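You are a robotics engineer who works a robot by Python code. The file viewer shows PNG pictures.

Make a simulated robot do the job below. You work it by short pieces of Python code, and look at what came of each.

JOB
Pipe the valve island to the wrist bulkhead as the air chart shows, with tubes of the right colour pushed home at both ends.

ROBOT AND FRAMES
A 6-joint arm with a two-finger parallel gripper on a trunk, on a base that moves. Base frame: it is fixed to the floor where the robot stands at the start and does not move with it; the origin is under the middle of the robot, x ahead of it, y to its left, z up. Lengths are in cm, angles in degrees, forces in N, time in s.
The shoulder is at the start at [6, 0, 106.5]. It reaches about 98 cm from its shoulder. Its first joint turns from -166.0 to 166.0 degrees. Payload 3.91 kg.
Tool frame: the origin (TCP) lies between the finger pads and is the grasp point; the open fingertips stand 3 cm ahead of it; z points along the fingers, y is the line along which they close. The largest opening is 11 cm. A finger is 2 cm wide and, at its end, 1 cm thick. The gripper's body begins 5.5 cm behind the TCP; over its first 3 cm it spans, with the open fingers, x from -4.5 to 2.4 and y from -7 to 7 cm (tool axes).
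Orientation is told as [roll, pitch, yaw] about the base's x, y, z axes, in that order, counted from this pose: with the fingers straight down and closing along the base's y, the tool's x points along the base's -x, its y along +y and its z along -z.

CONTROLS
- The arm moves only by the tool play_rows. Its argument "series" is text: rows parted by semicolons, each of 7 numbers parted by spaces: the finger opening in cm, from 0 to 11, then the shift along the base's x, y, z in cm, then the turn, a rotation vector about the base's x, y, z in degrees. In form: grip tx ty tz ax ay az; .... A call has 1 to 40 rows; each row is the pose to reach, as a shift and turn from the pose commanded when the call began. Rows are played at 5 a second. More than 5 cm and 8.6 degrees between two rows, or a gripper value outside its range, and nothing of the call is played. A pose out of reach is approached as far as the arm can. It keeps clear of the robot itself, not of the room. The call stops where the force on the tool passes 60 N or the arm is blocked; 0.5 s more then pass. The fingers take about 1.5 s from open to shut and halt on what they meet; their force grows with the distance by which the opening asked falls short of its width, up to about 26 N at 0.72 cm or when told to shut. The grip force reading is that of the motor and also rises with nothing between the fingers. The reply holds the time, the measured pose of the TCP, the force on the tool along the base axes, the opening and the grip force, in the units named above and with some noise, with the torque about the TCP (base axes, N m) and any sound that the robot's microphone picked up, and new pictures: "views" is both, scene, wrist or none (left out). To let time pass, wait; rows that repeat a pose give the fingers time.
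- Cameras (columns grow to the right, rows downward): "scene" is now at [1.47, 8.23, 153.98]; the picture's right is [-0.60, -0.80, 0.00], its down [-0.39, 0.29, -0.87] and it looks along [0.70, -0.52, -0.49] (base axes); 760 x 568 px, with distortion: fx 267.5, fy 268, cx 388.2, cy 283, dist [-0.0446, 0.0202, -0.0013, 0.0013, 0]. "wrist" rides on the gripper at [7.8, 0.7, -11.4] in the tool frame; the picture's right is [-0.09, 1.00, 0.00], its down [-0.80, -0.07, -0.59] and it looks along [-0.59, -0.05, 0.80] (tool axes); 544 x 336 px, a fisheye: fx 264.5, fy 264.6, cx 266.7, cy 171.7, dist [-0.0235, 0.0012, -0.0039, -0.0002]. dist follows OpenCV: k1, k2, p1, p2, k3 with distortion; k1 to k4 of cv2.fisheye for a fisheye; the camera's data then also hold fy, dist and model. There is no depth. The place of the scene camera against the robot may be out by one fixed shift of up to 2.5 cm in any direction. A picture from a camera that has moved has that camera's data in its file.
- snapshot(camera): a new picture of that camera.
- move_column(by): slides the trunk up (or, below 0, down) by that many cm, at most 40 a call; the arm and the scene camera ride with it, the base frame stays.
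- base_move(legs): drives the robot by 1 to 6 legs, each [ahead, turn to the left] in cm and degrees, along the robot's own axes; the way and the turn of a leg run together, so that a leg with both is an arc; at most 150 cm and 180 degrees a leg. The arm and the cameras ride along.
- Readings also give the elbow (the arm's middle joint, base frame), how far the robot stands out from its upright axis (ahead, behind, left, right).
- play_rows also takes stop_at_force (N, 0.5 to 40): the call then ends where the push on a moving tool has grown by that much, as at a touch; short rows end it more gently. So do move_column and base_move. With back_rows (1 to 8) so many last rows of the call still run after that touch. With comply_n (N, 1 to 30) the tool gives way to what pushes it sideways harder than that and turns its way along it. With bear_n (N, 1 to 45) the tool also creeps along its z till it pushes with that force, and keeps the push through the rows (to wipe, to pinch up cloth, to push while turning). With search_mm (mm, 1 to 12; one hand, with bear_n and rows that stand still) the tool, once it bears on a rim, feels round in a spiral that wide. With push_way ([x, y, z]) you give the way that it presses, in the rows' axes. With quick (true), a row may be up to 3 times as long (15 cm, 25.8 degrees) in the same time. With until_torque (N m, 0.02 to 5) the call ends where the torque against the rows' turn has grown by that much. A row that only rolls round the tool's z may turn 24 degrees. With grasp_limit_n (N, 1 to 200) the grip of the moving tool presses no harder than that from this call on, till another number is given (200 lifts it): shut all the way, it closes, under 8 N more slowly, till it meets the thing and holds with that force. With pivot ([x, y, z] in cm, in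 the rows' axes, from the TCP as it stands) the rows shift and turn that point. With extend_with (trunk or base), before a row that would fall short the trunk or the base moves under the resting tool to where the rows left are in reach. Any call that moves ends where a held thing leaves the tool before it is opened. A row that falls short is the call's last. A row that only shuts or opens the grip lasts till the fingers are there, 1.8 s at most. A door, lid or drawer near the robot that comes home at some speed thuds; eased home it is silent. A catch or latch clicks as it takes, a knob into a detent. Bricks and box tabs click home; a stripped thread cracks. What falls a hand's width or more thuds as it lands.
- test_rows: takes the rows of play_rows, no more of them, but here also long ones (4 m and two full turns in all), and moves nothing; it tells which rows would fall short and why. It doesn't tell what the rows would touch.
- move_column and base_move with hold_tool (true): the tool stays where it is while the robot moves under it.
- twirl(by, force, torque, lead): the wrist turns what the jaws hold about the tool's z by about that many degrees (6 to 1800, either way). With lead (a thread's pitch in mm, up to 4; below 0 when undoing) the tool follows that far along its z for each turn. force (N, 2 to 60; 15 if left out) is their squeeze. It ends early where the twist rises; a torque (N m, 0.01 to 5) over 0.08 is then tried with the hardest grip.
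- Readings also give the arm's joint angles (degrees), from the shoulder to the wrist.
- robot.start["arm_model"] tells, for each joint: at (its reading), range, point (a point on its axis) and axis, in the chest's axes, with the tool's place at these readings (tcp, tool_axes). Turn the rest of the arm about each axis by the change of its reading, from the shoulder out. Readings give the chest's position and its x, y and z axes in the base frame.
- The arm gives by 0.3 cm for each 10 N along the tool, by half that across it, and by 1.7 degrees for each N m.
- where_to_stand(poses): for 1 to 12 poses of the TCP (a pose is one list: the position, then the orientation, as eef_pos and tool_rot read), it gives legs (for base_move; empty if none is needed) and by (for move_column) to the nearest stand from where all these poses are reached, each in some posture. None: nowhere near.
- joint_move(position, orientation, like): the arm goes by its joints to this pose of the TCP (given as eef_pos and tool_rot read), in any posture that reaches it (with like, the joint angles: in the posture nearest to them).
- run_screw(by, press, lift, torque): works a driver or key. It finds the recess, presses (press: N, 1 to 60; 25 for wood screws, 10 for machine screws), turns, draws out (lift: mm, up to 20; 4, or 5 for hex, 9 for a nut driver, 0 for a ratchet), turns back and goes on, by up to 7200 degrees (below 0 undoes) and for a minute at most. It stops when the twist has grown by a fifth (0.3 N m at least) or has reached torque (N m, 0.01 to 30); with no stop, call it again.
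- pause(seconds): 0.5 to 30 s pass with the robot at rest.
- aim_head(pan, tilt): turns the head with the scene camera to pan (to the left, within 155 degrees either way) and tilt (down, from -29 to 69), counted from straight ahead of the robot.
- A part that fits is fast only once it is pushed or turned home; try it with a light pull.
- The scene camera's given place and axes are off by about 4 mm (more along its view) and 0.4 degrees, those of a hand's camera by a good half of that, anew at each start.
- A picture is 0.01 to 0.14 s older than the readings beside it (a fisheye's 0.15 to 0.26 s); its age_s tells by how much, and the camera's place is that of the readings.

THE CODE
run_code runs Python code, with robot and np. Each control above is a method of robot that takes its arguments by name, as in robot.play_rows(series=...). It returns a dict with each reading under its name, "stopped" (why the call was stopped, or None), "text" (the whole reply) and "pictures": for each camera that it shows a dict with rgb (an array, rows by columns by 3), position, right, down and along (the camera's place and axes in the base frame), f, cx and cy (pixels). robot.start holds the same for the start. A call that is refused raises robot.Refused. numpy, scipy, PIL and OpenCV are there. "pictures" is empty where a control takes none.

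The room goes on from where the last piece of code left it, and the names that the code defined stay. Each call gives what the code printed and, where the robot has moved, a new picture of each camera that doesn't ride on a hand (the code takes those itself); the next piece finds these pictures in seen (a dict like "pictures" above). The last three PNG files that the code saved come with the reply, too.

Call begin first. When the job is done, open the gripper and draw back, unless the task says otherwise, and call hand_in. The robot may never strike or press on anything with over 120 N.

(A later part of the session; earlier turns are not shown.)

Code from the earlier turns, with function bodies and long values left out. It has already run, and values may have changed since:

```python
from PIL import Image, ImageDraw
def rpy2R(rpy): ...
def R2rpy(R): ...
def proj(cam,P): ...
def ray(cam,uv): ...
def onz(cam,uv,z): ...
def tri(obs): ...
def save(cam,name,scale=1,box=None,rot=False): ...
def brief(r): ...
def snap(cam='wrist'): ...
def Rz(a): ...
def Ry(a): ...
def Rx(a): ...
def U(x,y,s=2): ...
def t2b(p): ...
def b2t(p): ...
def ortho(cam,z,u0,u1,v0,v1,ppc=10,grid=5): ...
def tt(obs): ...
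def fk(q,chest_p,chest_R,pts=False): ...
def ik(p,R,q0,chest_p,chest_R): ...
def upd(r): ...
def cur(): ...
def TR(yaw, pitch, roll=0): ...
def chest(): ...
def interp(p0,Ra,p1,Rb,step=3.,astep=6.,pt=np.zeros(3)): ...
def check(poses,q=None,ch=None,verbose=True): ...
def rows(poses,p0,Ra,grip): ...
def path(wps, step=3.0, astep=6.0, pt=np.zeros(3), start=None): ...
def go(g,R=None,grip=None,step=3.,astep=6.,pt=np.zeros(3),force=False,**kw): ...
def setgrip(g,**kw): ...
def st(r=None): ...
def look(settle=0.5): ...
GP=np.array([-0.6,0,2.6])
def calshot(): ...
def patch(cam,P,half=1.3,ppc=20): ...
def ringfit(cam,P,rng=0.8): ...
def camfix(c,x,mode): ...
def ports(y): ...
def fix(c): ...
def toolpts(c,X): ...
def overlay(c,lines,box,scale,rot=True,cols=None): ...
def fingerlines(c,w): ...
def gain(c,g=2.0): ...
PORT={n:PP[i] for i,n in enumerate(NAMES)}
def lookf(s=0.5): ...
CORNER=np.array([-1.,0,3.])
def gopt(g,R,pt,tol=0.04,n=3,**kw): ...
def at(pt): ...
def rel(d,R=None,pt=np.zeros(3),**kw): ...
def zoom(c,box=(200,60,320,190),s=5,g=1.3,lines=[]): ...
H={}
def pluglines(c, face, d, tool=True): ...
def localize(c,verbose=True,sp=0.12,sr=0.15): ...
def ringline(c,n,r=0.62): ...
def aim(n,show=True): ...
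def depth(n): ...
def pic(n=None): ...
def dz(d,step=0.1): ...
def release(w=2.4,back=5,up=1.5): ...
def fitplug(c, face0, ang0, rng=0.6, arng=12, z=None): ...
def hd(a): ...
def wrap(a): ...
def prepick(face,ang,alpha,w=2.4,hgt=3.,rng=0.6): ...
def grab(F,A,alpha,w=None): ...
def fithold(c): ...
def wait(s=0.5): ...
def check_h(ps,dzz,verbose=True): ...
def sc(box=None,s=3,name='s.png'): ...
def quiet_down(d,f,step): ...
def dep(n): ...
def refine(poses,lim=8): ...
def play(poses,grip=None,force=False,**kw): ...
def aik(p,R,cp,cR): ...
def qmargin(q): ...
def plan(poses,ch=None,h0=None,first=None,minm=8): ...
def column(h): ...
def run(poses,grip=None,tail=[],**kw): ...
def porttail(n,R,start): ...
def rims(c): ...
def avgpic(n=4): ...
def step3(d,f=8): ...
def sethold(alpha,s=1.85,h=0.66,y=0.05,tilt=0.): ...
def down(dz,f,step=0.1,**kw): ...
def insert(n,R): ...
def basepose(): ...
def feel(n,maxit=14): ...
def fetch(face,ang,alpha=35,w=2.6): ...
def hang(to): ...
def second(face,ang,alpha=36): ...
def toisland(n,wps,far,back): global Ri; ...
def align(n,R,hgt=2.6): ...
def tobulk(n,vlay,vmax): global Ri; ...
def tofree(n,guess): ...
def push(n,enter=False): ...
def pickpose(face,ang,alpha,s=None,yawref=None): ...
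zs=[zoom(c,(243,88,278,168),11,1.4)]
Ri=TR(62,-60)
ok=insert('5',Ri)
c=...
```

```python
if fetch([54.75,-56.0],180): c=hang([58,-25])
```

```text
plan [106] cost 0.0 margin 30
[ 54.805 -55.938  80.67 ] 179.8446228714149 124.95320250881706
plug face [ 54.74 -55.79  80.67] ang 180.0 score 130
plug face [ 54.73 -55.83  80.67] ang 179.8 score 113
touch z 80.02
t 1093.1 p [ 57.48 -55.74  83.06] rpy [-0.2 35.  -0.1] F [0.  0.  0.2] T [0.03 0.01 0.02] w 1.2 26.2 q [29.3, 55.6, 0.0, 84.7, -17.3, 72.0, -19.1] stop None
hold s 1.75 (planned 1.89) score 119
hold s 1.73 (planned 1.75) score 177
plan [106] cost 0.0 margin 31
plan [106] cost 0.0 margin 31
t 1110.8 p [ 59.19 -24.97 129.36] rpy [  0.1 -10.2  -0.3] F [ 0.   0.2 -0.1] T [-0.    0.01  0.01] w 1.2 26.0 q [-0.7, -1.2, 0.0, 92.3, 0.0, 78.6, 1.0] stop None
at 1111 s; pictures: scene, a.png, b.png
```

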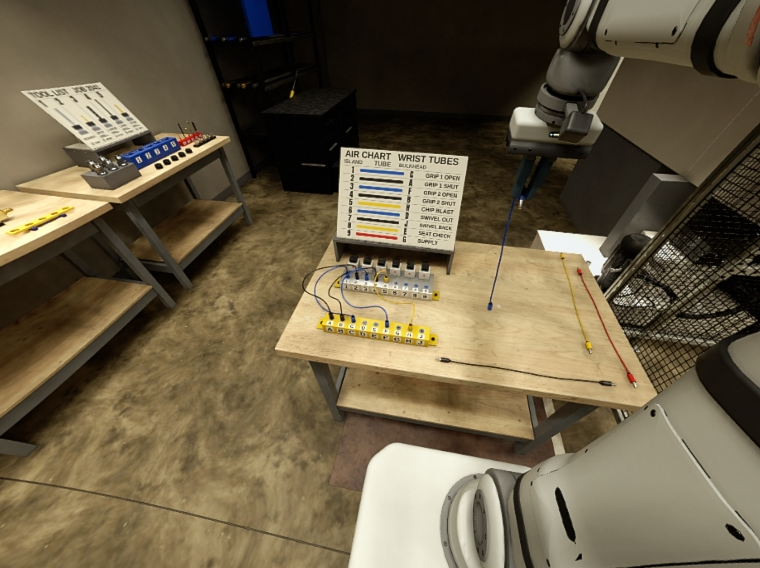

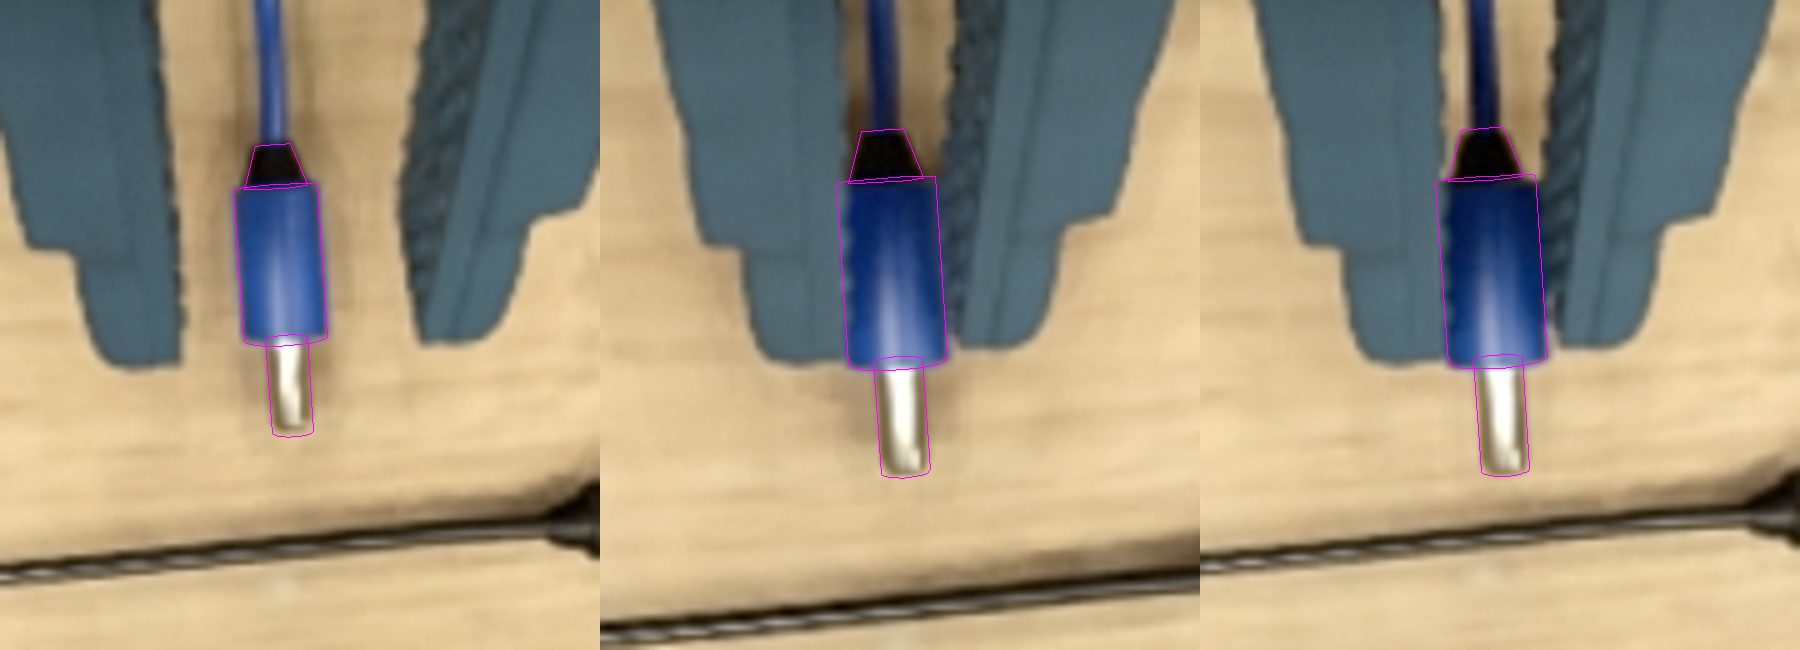

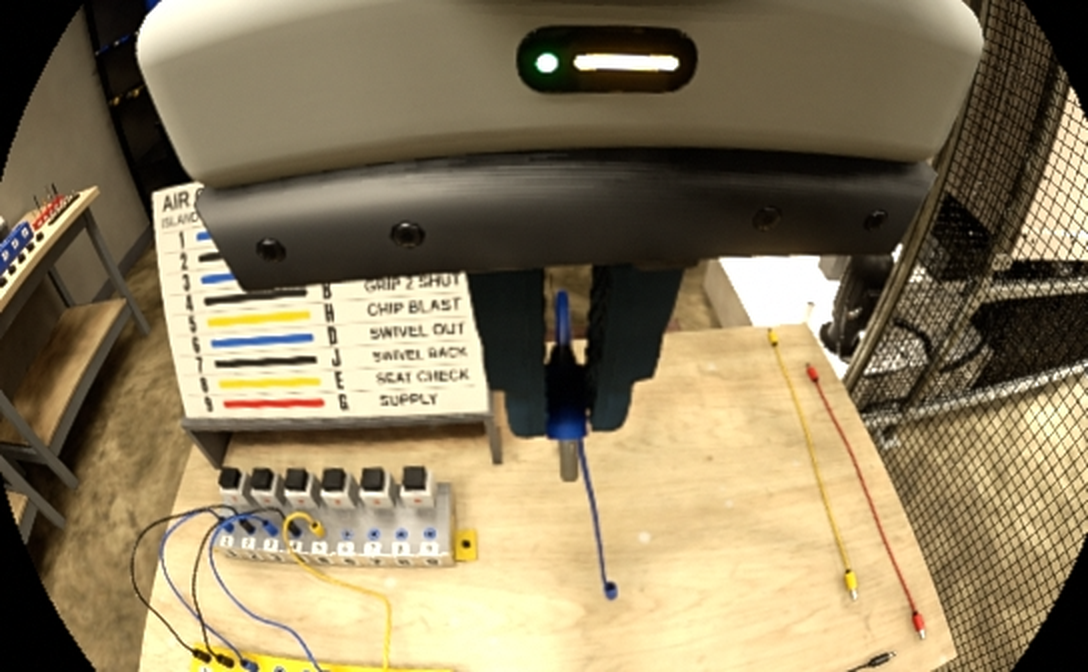

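```python
tobulk('D',-24,1)
cD=lookf()
```

```text
plan [106] cost 0.0 margin 23
plan [106, 86] cost 3.7 margin 19
t 1131.5 p [55.2   5.49 92.5 ] rpy [ -0.1 -54.8   0.1] F [0.2 0.  0. ] T [ 0.01  0.04 -0.02] w 1.2 26.2 q [-53.4, 5.8, 0.0, 123.9, -78.6, 42.0, 112.5] stop None
rings DEGJ corr [ 0.12  0.03  0.11  0.01 -0.02  0.03] rms px 0.05
tip - port [ 0.01 -0.17  4.47] axis [-0.003 -0.001 -1.   ]
at 1133 s; pictures: scene, b.png, s.png
```

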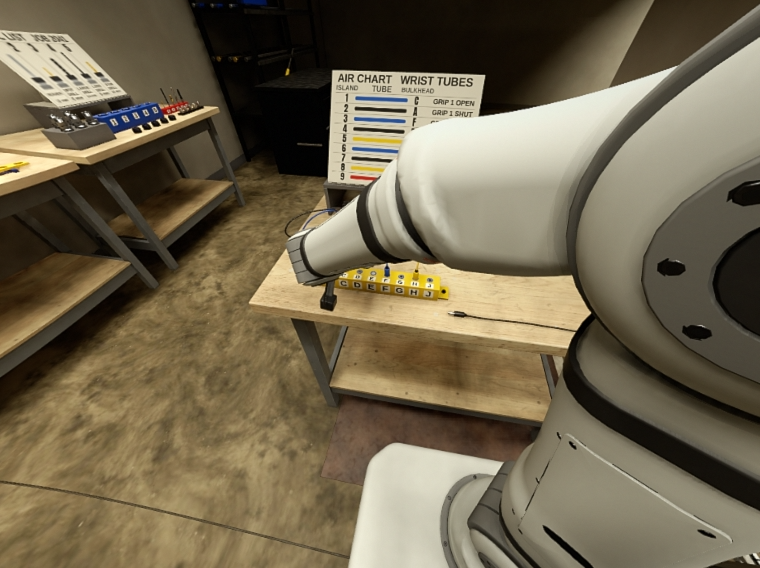

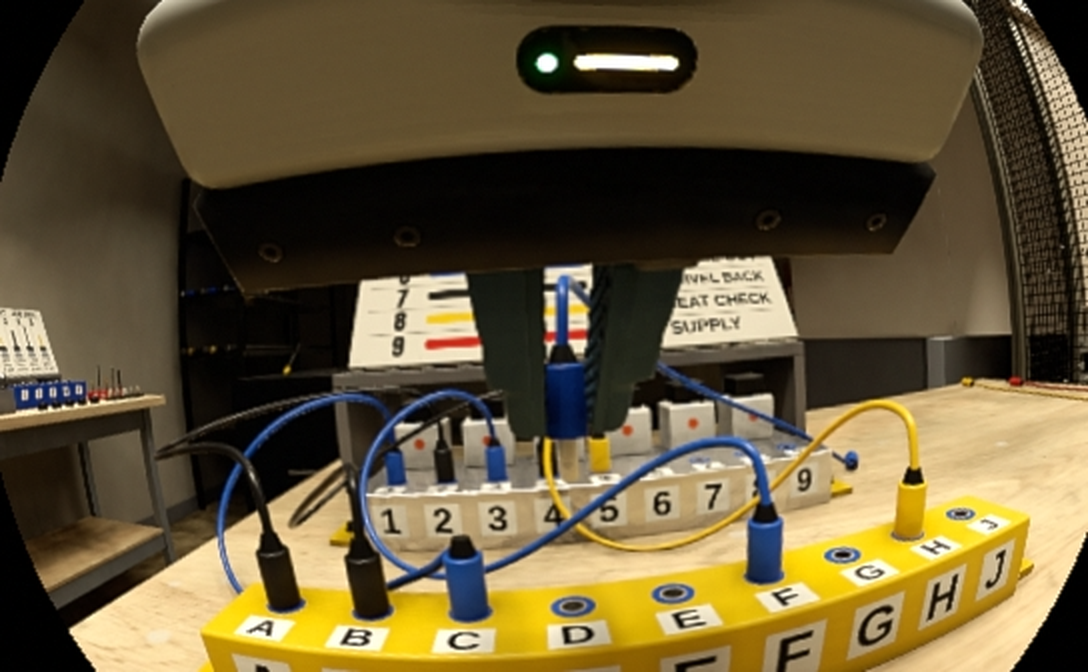

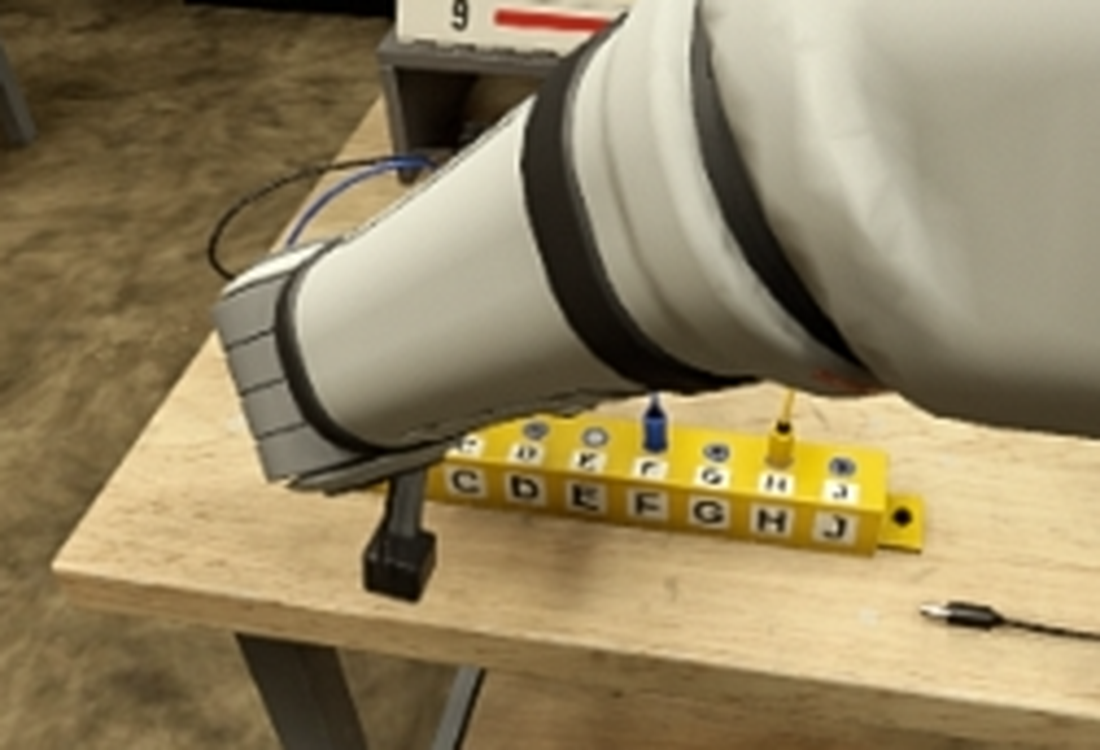

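```python
print(b2t(onz(cD,U(850,460),80.67)[0]), b2t(onz(cD,U(850,460),82)[0]))
save(cD,'a.png',8,(544-460,336-260,544-320,336-170),rot=True)
run(path([([57.7,5.7,96],TR(0,-45))],1.5,4,H['tip'])); c=lookf(); save(c,'b.png',2,rot=True); sc()
```

```text
[ 79.685 -20.019  80.67 ] [ 75.523 -17.1    82.   ]
plan [86] cost 0.0 margin 25
at 1135 s; pictures: scene, a.png, b.png, s.png
```

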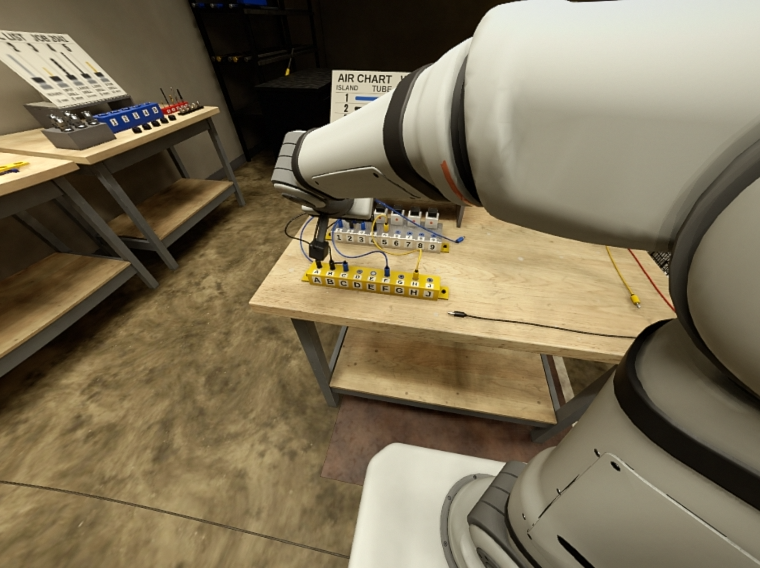

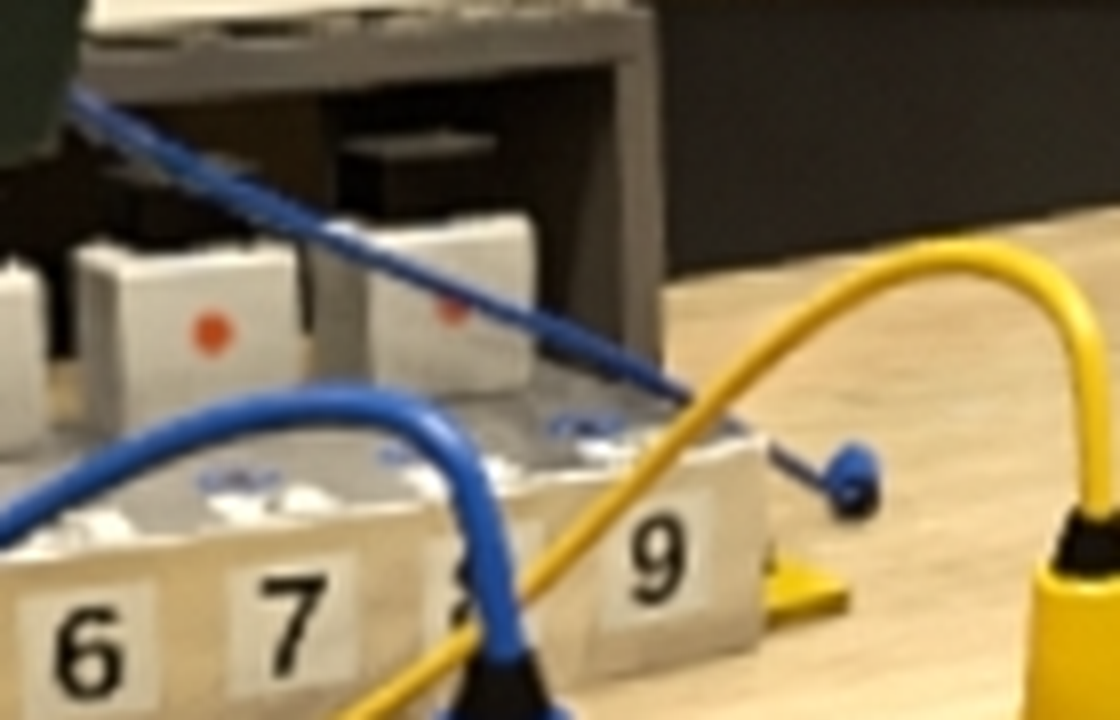

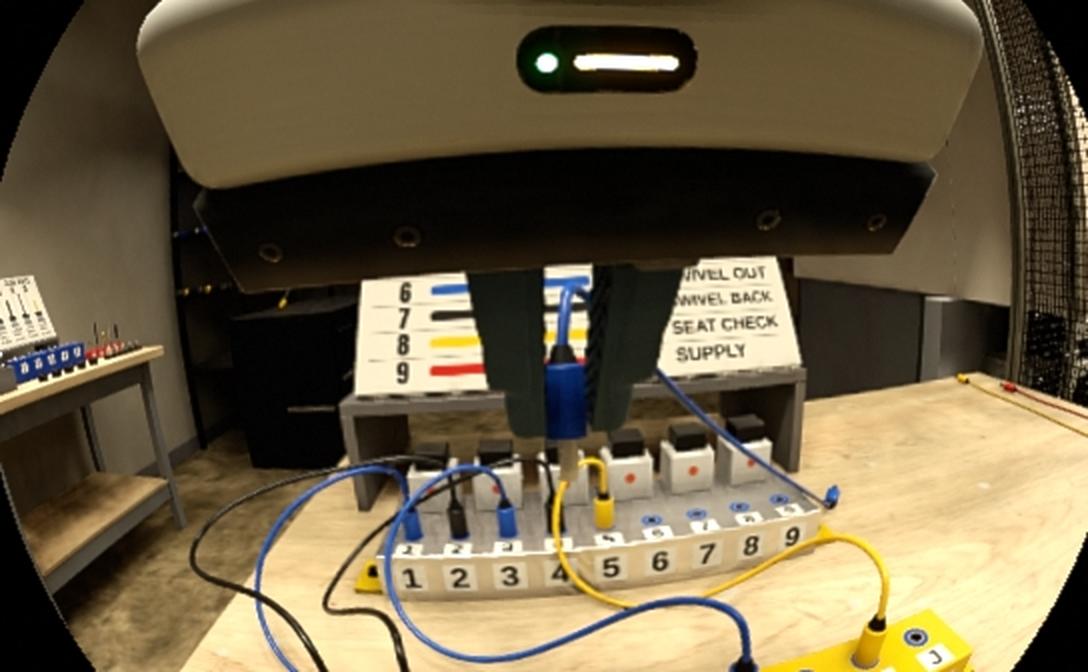

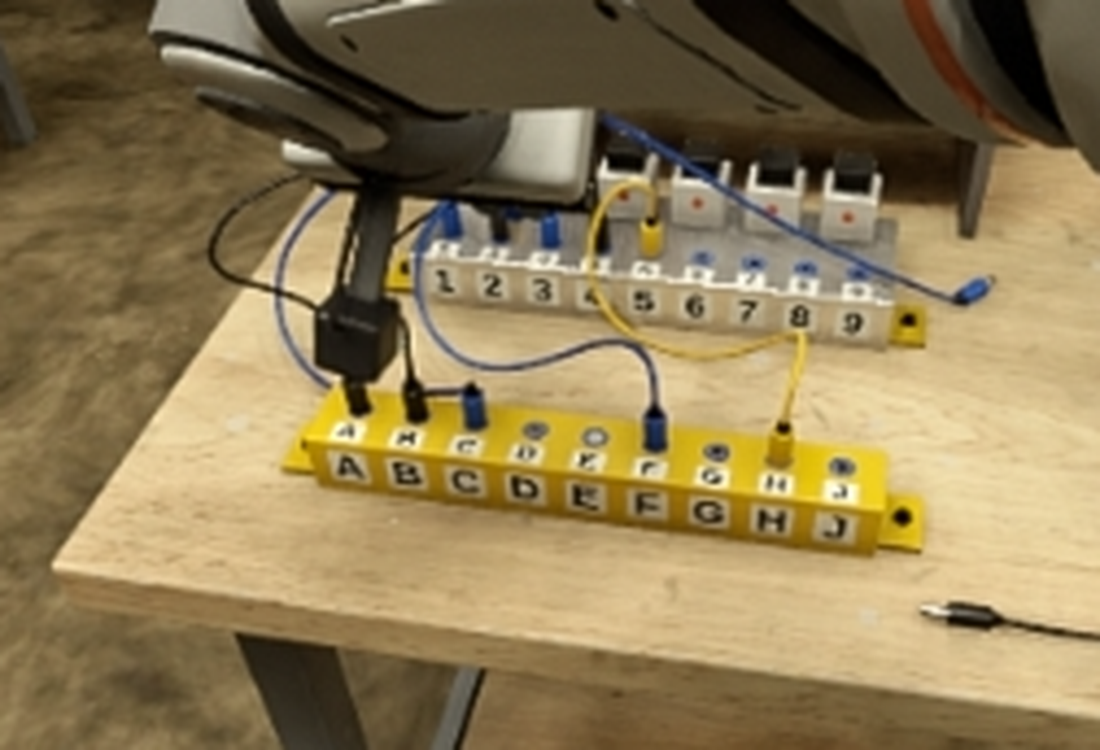

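```python
def RR(roll,yaw,pitch): return Rx(roll)@TR(yaw,pitch)
ps=path([([58,-2,104],TR(0,-35)),([62,-14,116],TR(0,-15)),([60,-22,127],TR(0,-5)),([56,-20,126],RR(40,0,-20))],1.2,4,H['tip']); run(ps); wait(2)
c=lookf(); save(c,'b.png',2,rot=True); s_=sc((290,60,640,370))
```

```text
plan [86, 104] cost 3.5 margin 22
at 1152 s; pictures: scene, b.png, s.png
```

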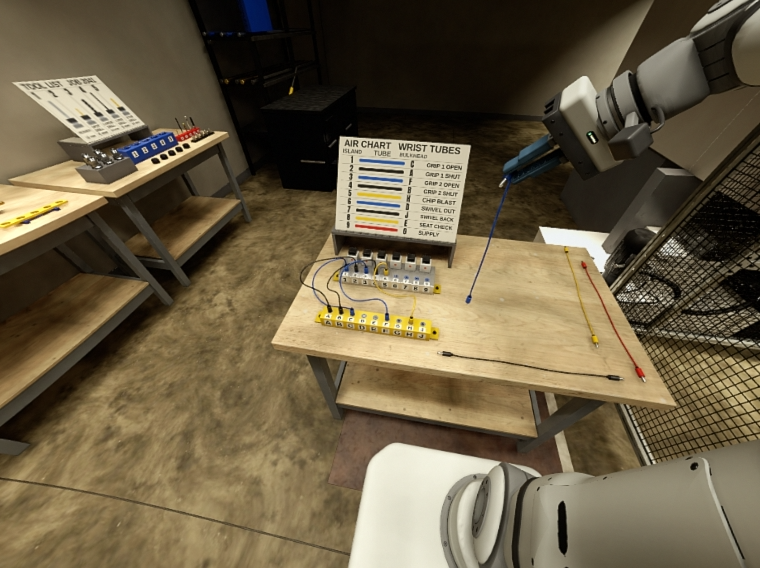

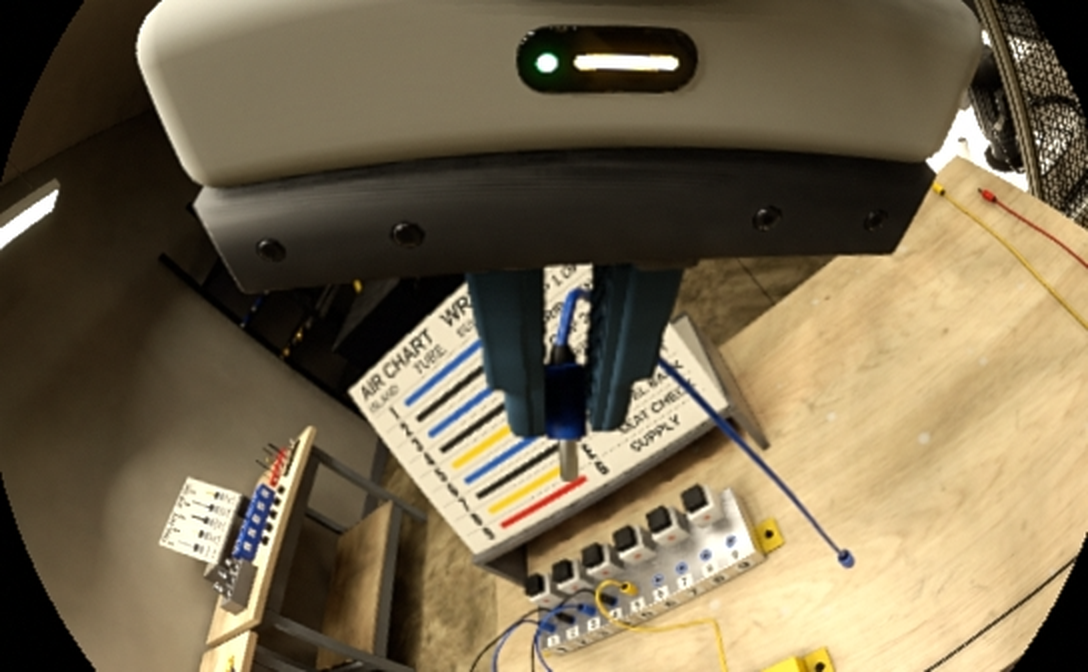

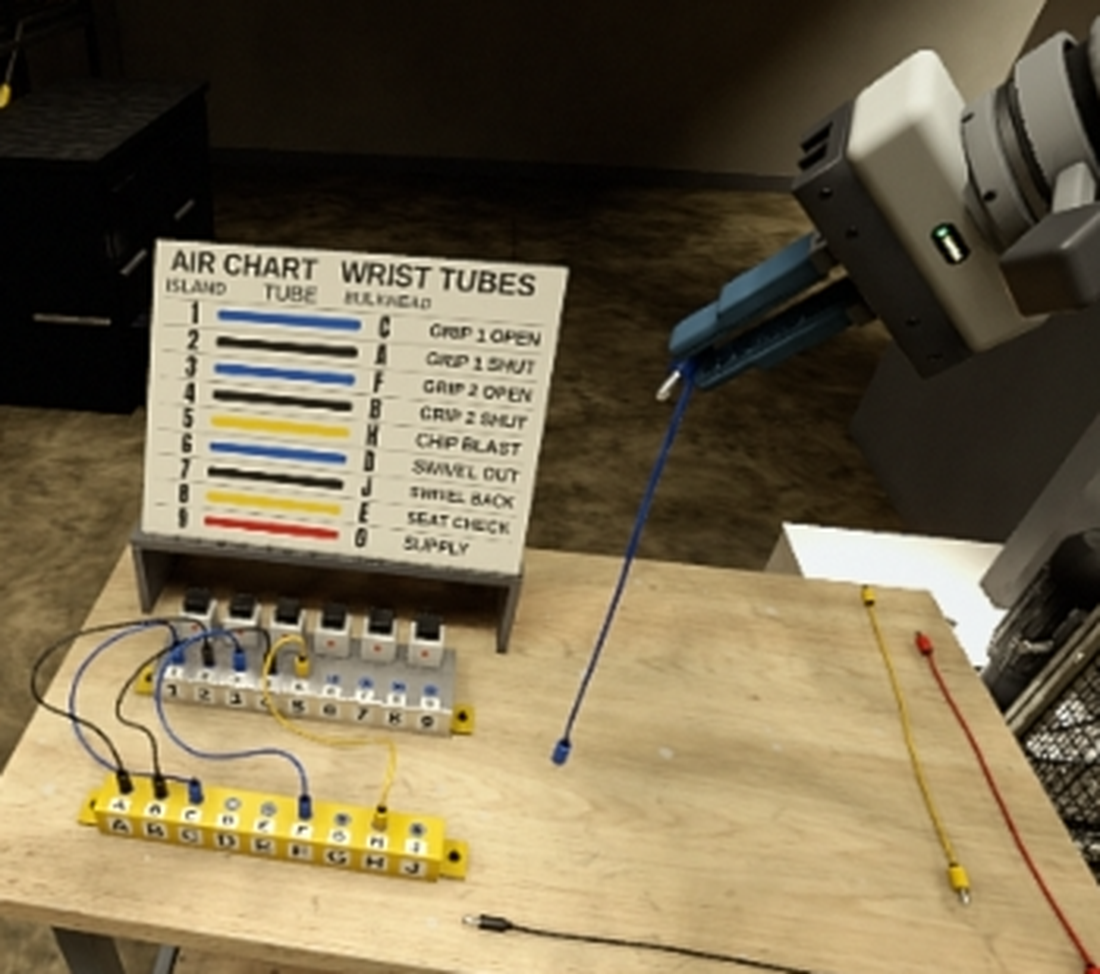

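```python
ims=[]
def view(): 
    c=lookf(); return np.array(Image.fromarray(c['rgb'][0:200,20:400]).resize((760,400),Image.BICUBIC).rotate(180)),c
run(path([([56,-22,119],RR(40,0,-20)),([56,-19,113],RR(40,0,-22)),([56,-8,107],RR(35,0,-32))],1.0,3,H['tip'])); z,c=view(); ims.append(z)
run(path([([56,3,101],RR(25,0,-45))],1.0,3,H['tip'])); z,c=view(); ims.append(z)
run(path([([57,5.7,96],RR(10,0,-52))],1.0,3,H['tip'])); z,c=view(); ims.append(z)
Ri=TR(0,-55); ps=path([([57.7,5.7,93],Ri),(PORT['D']+[0,0,4.5],Ri)],1.0,3,H['tip']); run(ps,tail=porttail('D',Ri,ps[-1])); wait(1); z,cD=view(); ims.append(z)
Image.fromarray(np.vstack([np.hstack(ims[:2]),np.hstack(ims[2:])])).save('a.png')
```

```text
plan [103] cost 1.2 margin 12
plan [82] cost 3.6 margin 26
plan [83] cost 0.0 margin 26
plan [83] cost 0.0 margin 21
at 1173 s; pictures: scene, a.png
```

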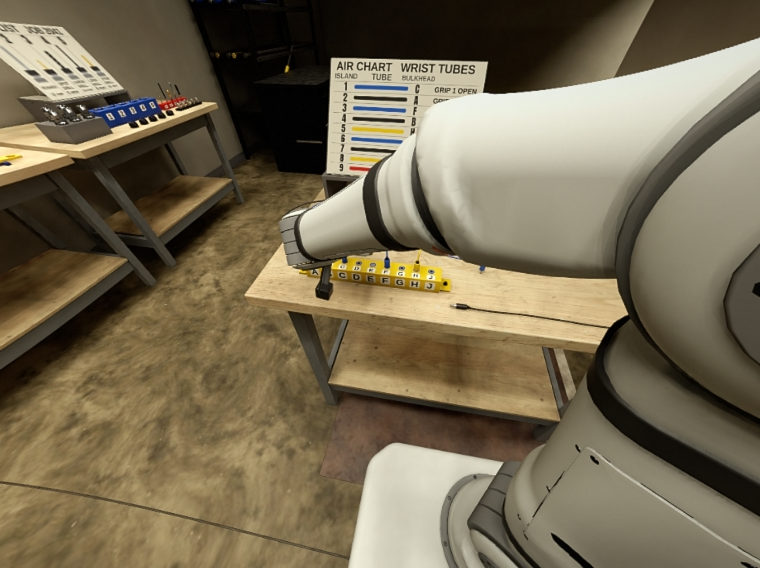

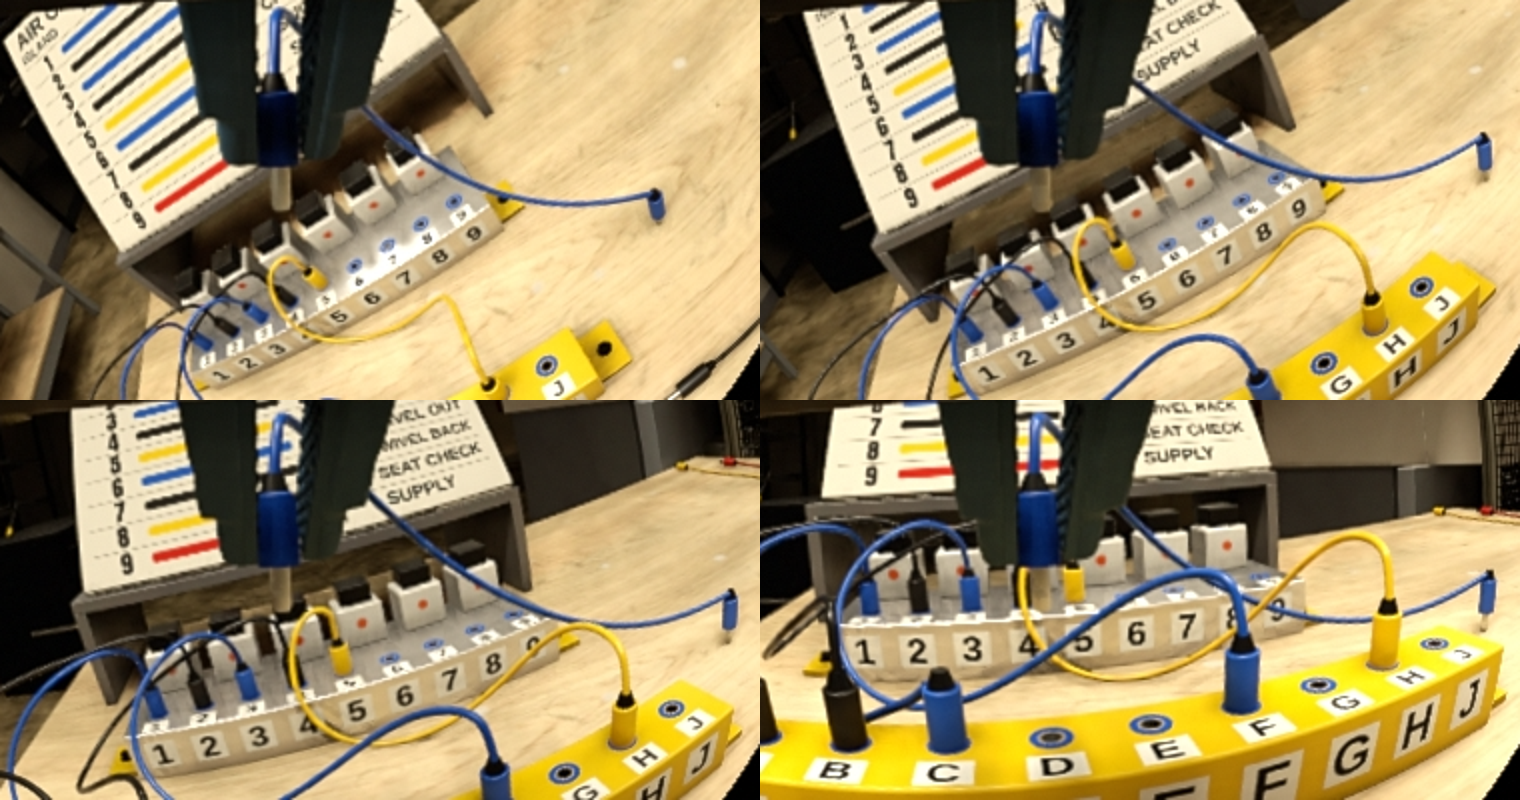

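```python
ims=[]
run(path([([57.7,5.7,96],TR(0,-50)),([57,9,98],RR(10,0,-48))],0.8,3,H['tip'])); wait(1); z,c=view(); ims.append(z)
run(path([([57,12,99],RR(10,0,-48))],0.6,3,H['tip'])); wait(1); z,c=view(); ims.append(z)
Image.fromarray(np.hstack(ims)).save('a.png'); save(c,'b.png',2,rot=True)
```

```text
plan [83] cost 0.0 margin 27
plan [83] cost 0.0 margin 40
at 1181 s; pictures: scene, a.png, b.png
```

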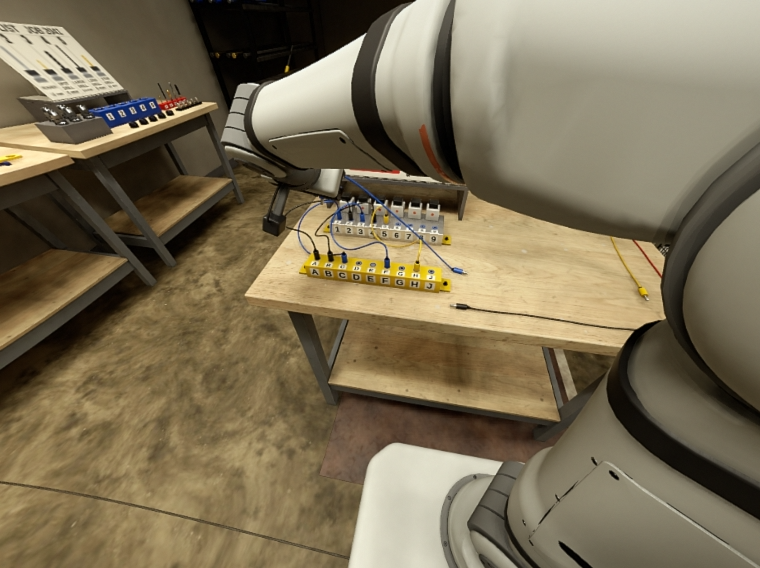

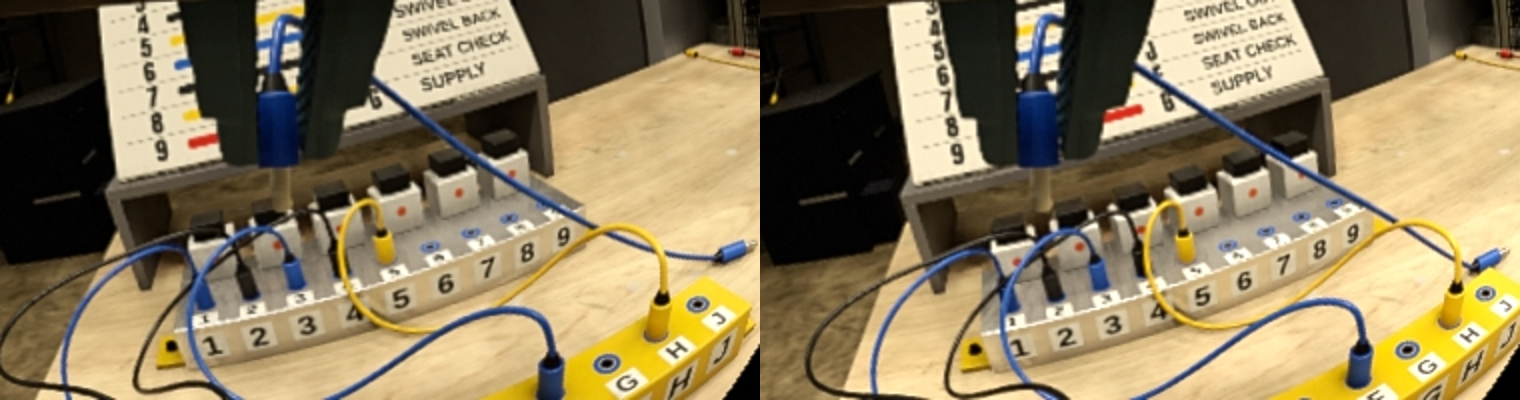

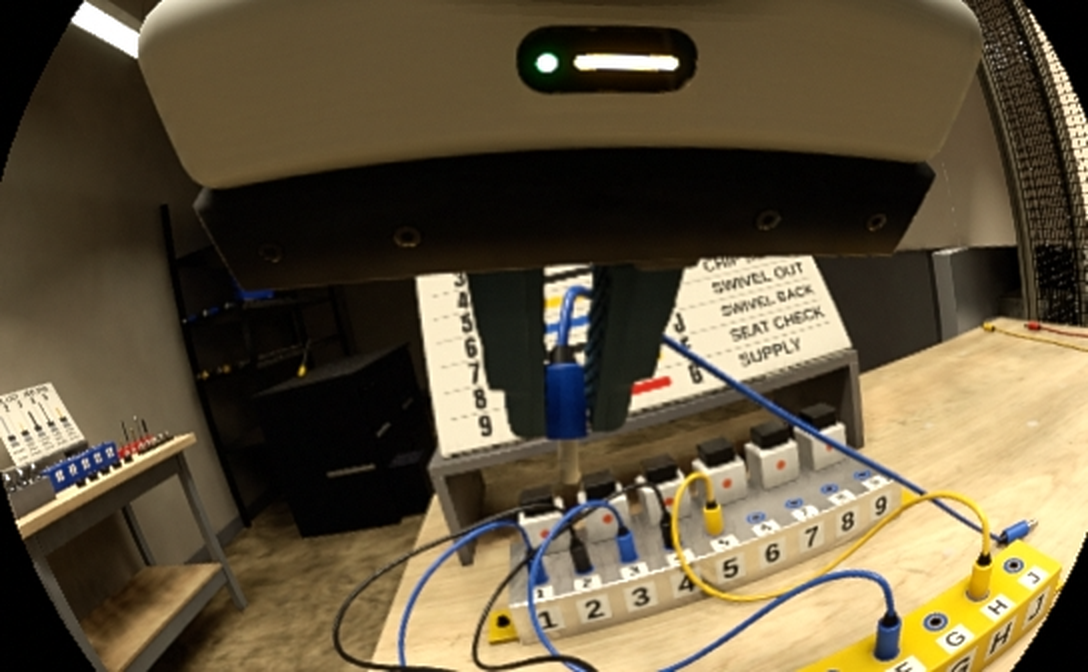

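```python
ims=[]
Ri=TR(0,-55); run(path([([57.7,5.7,96],TR(0,-52))],0.8,3,H['tip'])); z,c=view(); ims.append(z)
ps=path([(PORT['D']+[0,0,4.5],Ri)],0.8,3,H['tip']); run(ps,tail=porttail('D',Ri,ps[-1])); wait(1); z,cD=view(); ims.append(z)
Image.fromarray(np.hstack(ims)).save('a.png'); e,c,z1=aim('D'); Image.fromarray(z1).save('b.png')
```

```text
plan [83] cost 0.0 margin 35
plan [83] cost 0.0 margin 21
rings DEGJ corr [-0.04  0.03  0.16 -0.04  0.01 -0.01] rms px 0.06
tip - port [-0.    0.09  4.56] axis [ 0.002  0.    -1.   ]
at 1188 s; pictures: scene, a.png, b.png
```

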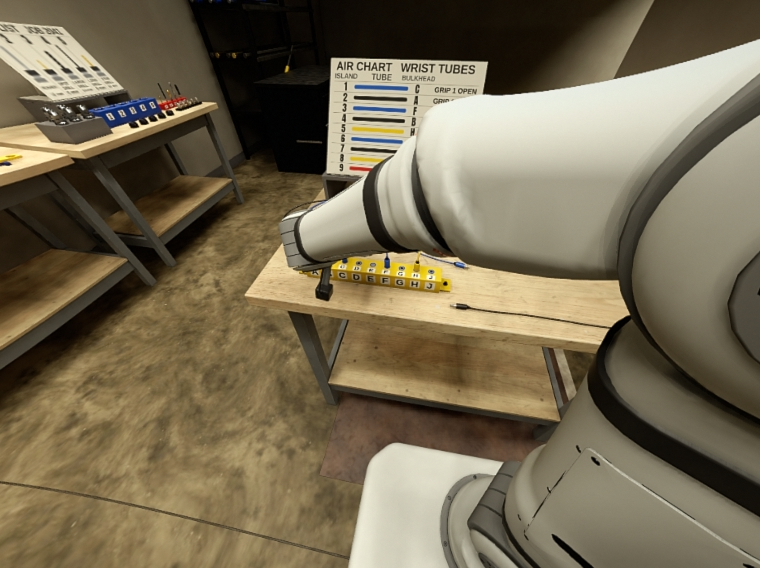

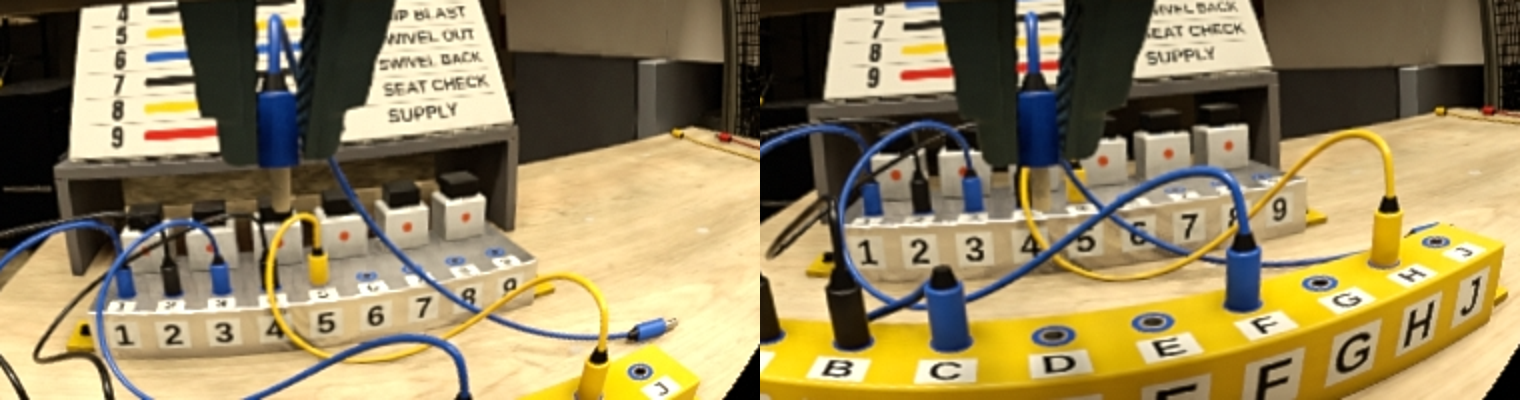

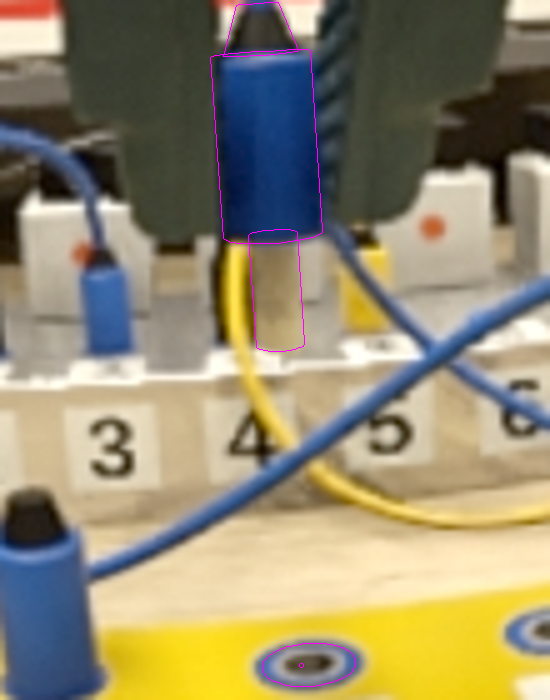

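```python
def tofree(n,guess,yaw=88):
    release(2.1,4,3); vp=PORT[n][1]
    ps=path([([52,vp,101],TR(0,-28)),([58,min(vp-8,(vp+guess[1])/2),104],TR(50,0)),([guess[0],guess[1],100],TR(yaw,15)),([guess[0],guess[1]+1,92],TR(yaw,25))],2.5,6,CORNER); run(ps,grip=4)
    c=lookf(); u,v=round(guess[0]),round(guess[1]); ortho(c,80.65,u-10,u+10,v-12,v+12,35,1).save('c.png')
ok=insert('D',Ri)
if ok: tofree('D',[66,-20])
```

```text
rings DEGJ corr [-0.04  0.03  0.16 -0.04  0.01 -0.02] rms px 0.05
tip - port [-0.    0.09  4.56] axis [ 0.002  0.    -1.   ]
rings DEGJ corr [ 0.01 -0.11  0.1  -0.02 -0.    0.01] rms px 0.06
err [-0.1  -0.01  2.65]
above port [ 0.04 -0.08  0.45] [-0.   0.1 -0.3]
touch False [] [0.7 0.1 2.7] [ 0.04  0.04 -0.47]
 feel False [] [3.1 0.2 3.9] [ 0.09 -0.08 -0.32]
 feel False [] [-1.1 -2.2  3.4] [ 0.11 -0.16 -0.64]
 feel False [] [ 0.7 -0.5  4.5] [ 0.14 -0.14 -0.59]
 feel False [] [ 0.7 -0.6  6.4] [ 0.19 -0.09 -0.84]
push False [] [0.8 1.4 9.4] [ 0.19 -0.1  -0.88]
push False [] [ 1.  -0.7 13.2] [ 0.08  0.02 -0.9 ]
push False ['heard: snap'] [ 0.3  1.2 10.5] [-0.01 -0.05 -1.27]
seat False [] [-2.1  0.8 13.1] [ 0.07 -0.16 -1.42]
pull [-0.8  2.5 -3.9] moved 0.00
seated
t 1224.2 p [51.3   5.63 89.82] rpy [  0.2 -55.3   0. ] F [0.1 0.3 0. ] T [-0.01 -0.01  0.05] w 2.05 0.0 q [-58.6, 3.1, 0.0, 127.7, -78.0, 45.7, 115.9] stop None
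  >> joints allow a turn about the tool's z of: [50.0, -280.0]
plan [83] cost 0.1 margin 21
at 1232 s; pictures: scene, a.png, b.png, c.png
```

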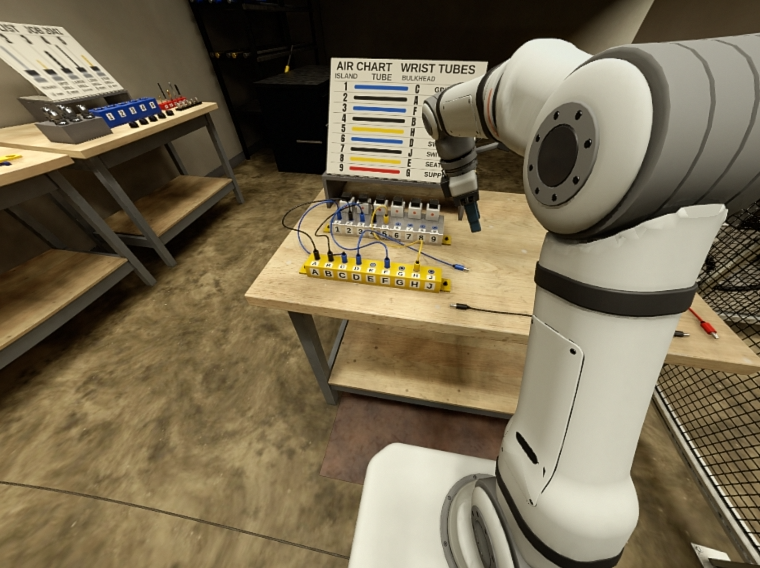

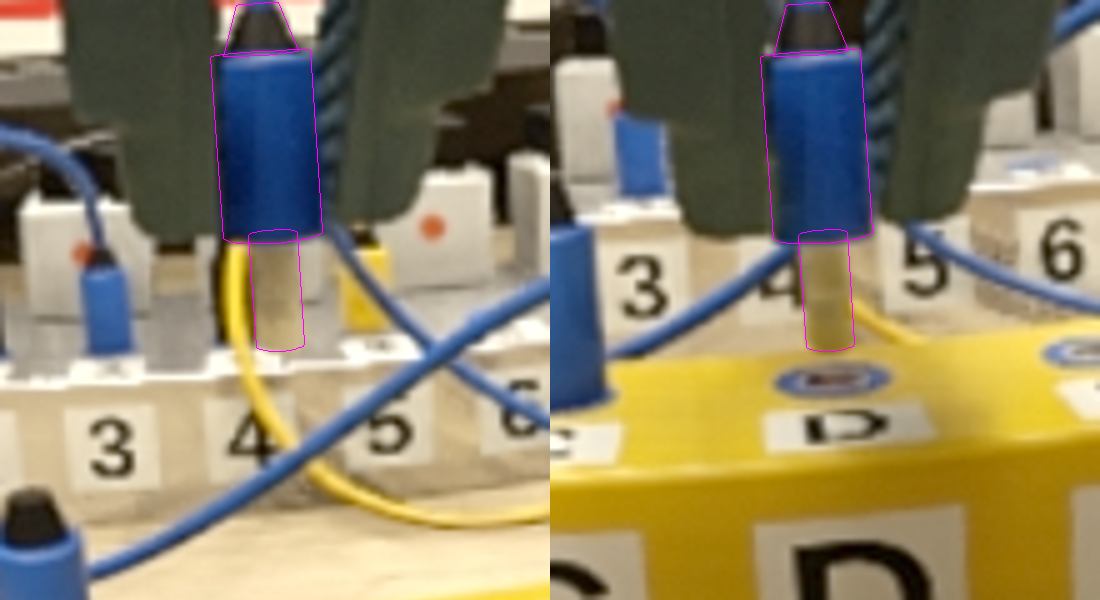

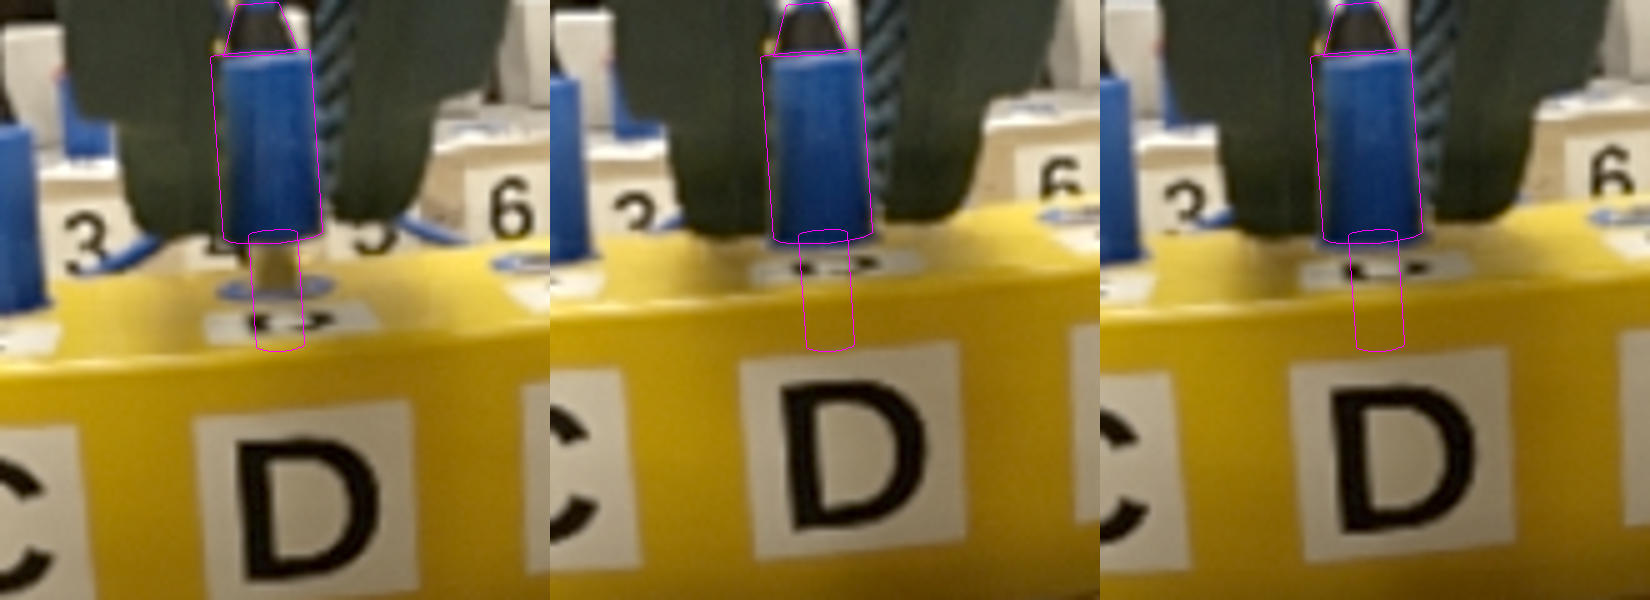

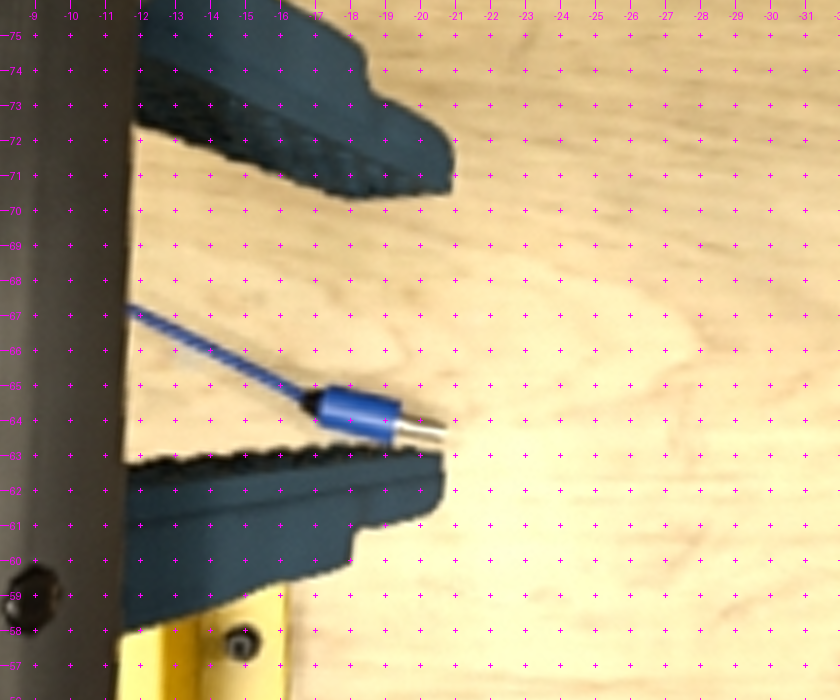

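```python
ok2=second([63.92,-19.35],-103,31); st(); sc()
```

```text
plug face [ 63.98 -19.4   80.67] ang -103.5 score 163
plug face [ 63.91 -19.41  80.67] ang -104.1 score 171
touch z 79.97
t 1243.7 p [ 64.63 -16.72  83.12] rpy [ 0.3 31.2 76.6] F [ 0.2 -0.1  0. ] T [ 0.01 -0.01  0.01] w 1.13 26.0 q [-20.3, 27.1, 0.0, 94.5, -26.0, 78.5, -46.4] stop None
hold s 1.98 (planned 1.96) score 191
hold s 1.98 (planned 1.98) score 205
t 1245.9 p [ 64.43 -15.81  86.12] rpy [ 0.3 31.2 76.6] F [ 0.2  0.2 -0.3] T [-0.02 -0.02 -0.01] w 1.16 26.3 q [-21.3, 25.7, 0.0, 91.8, -25.3, 82.5, -47.4] stop None
at 1246 s; pictures: scene, a.png, s.png
```

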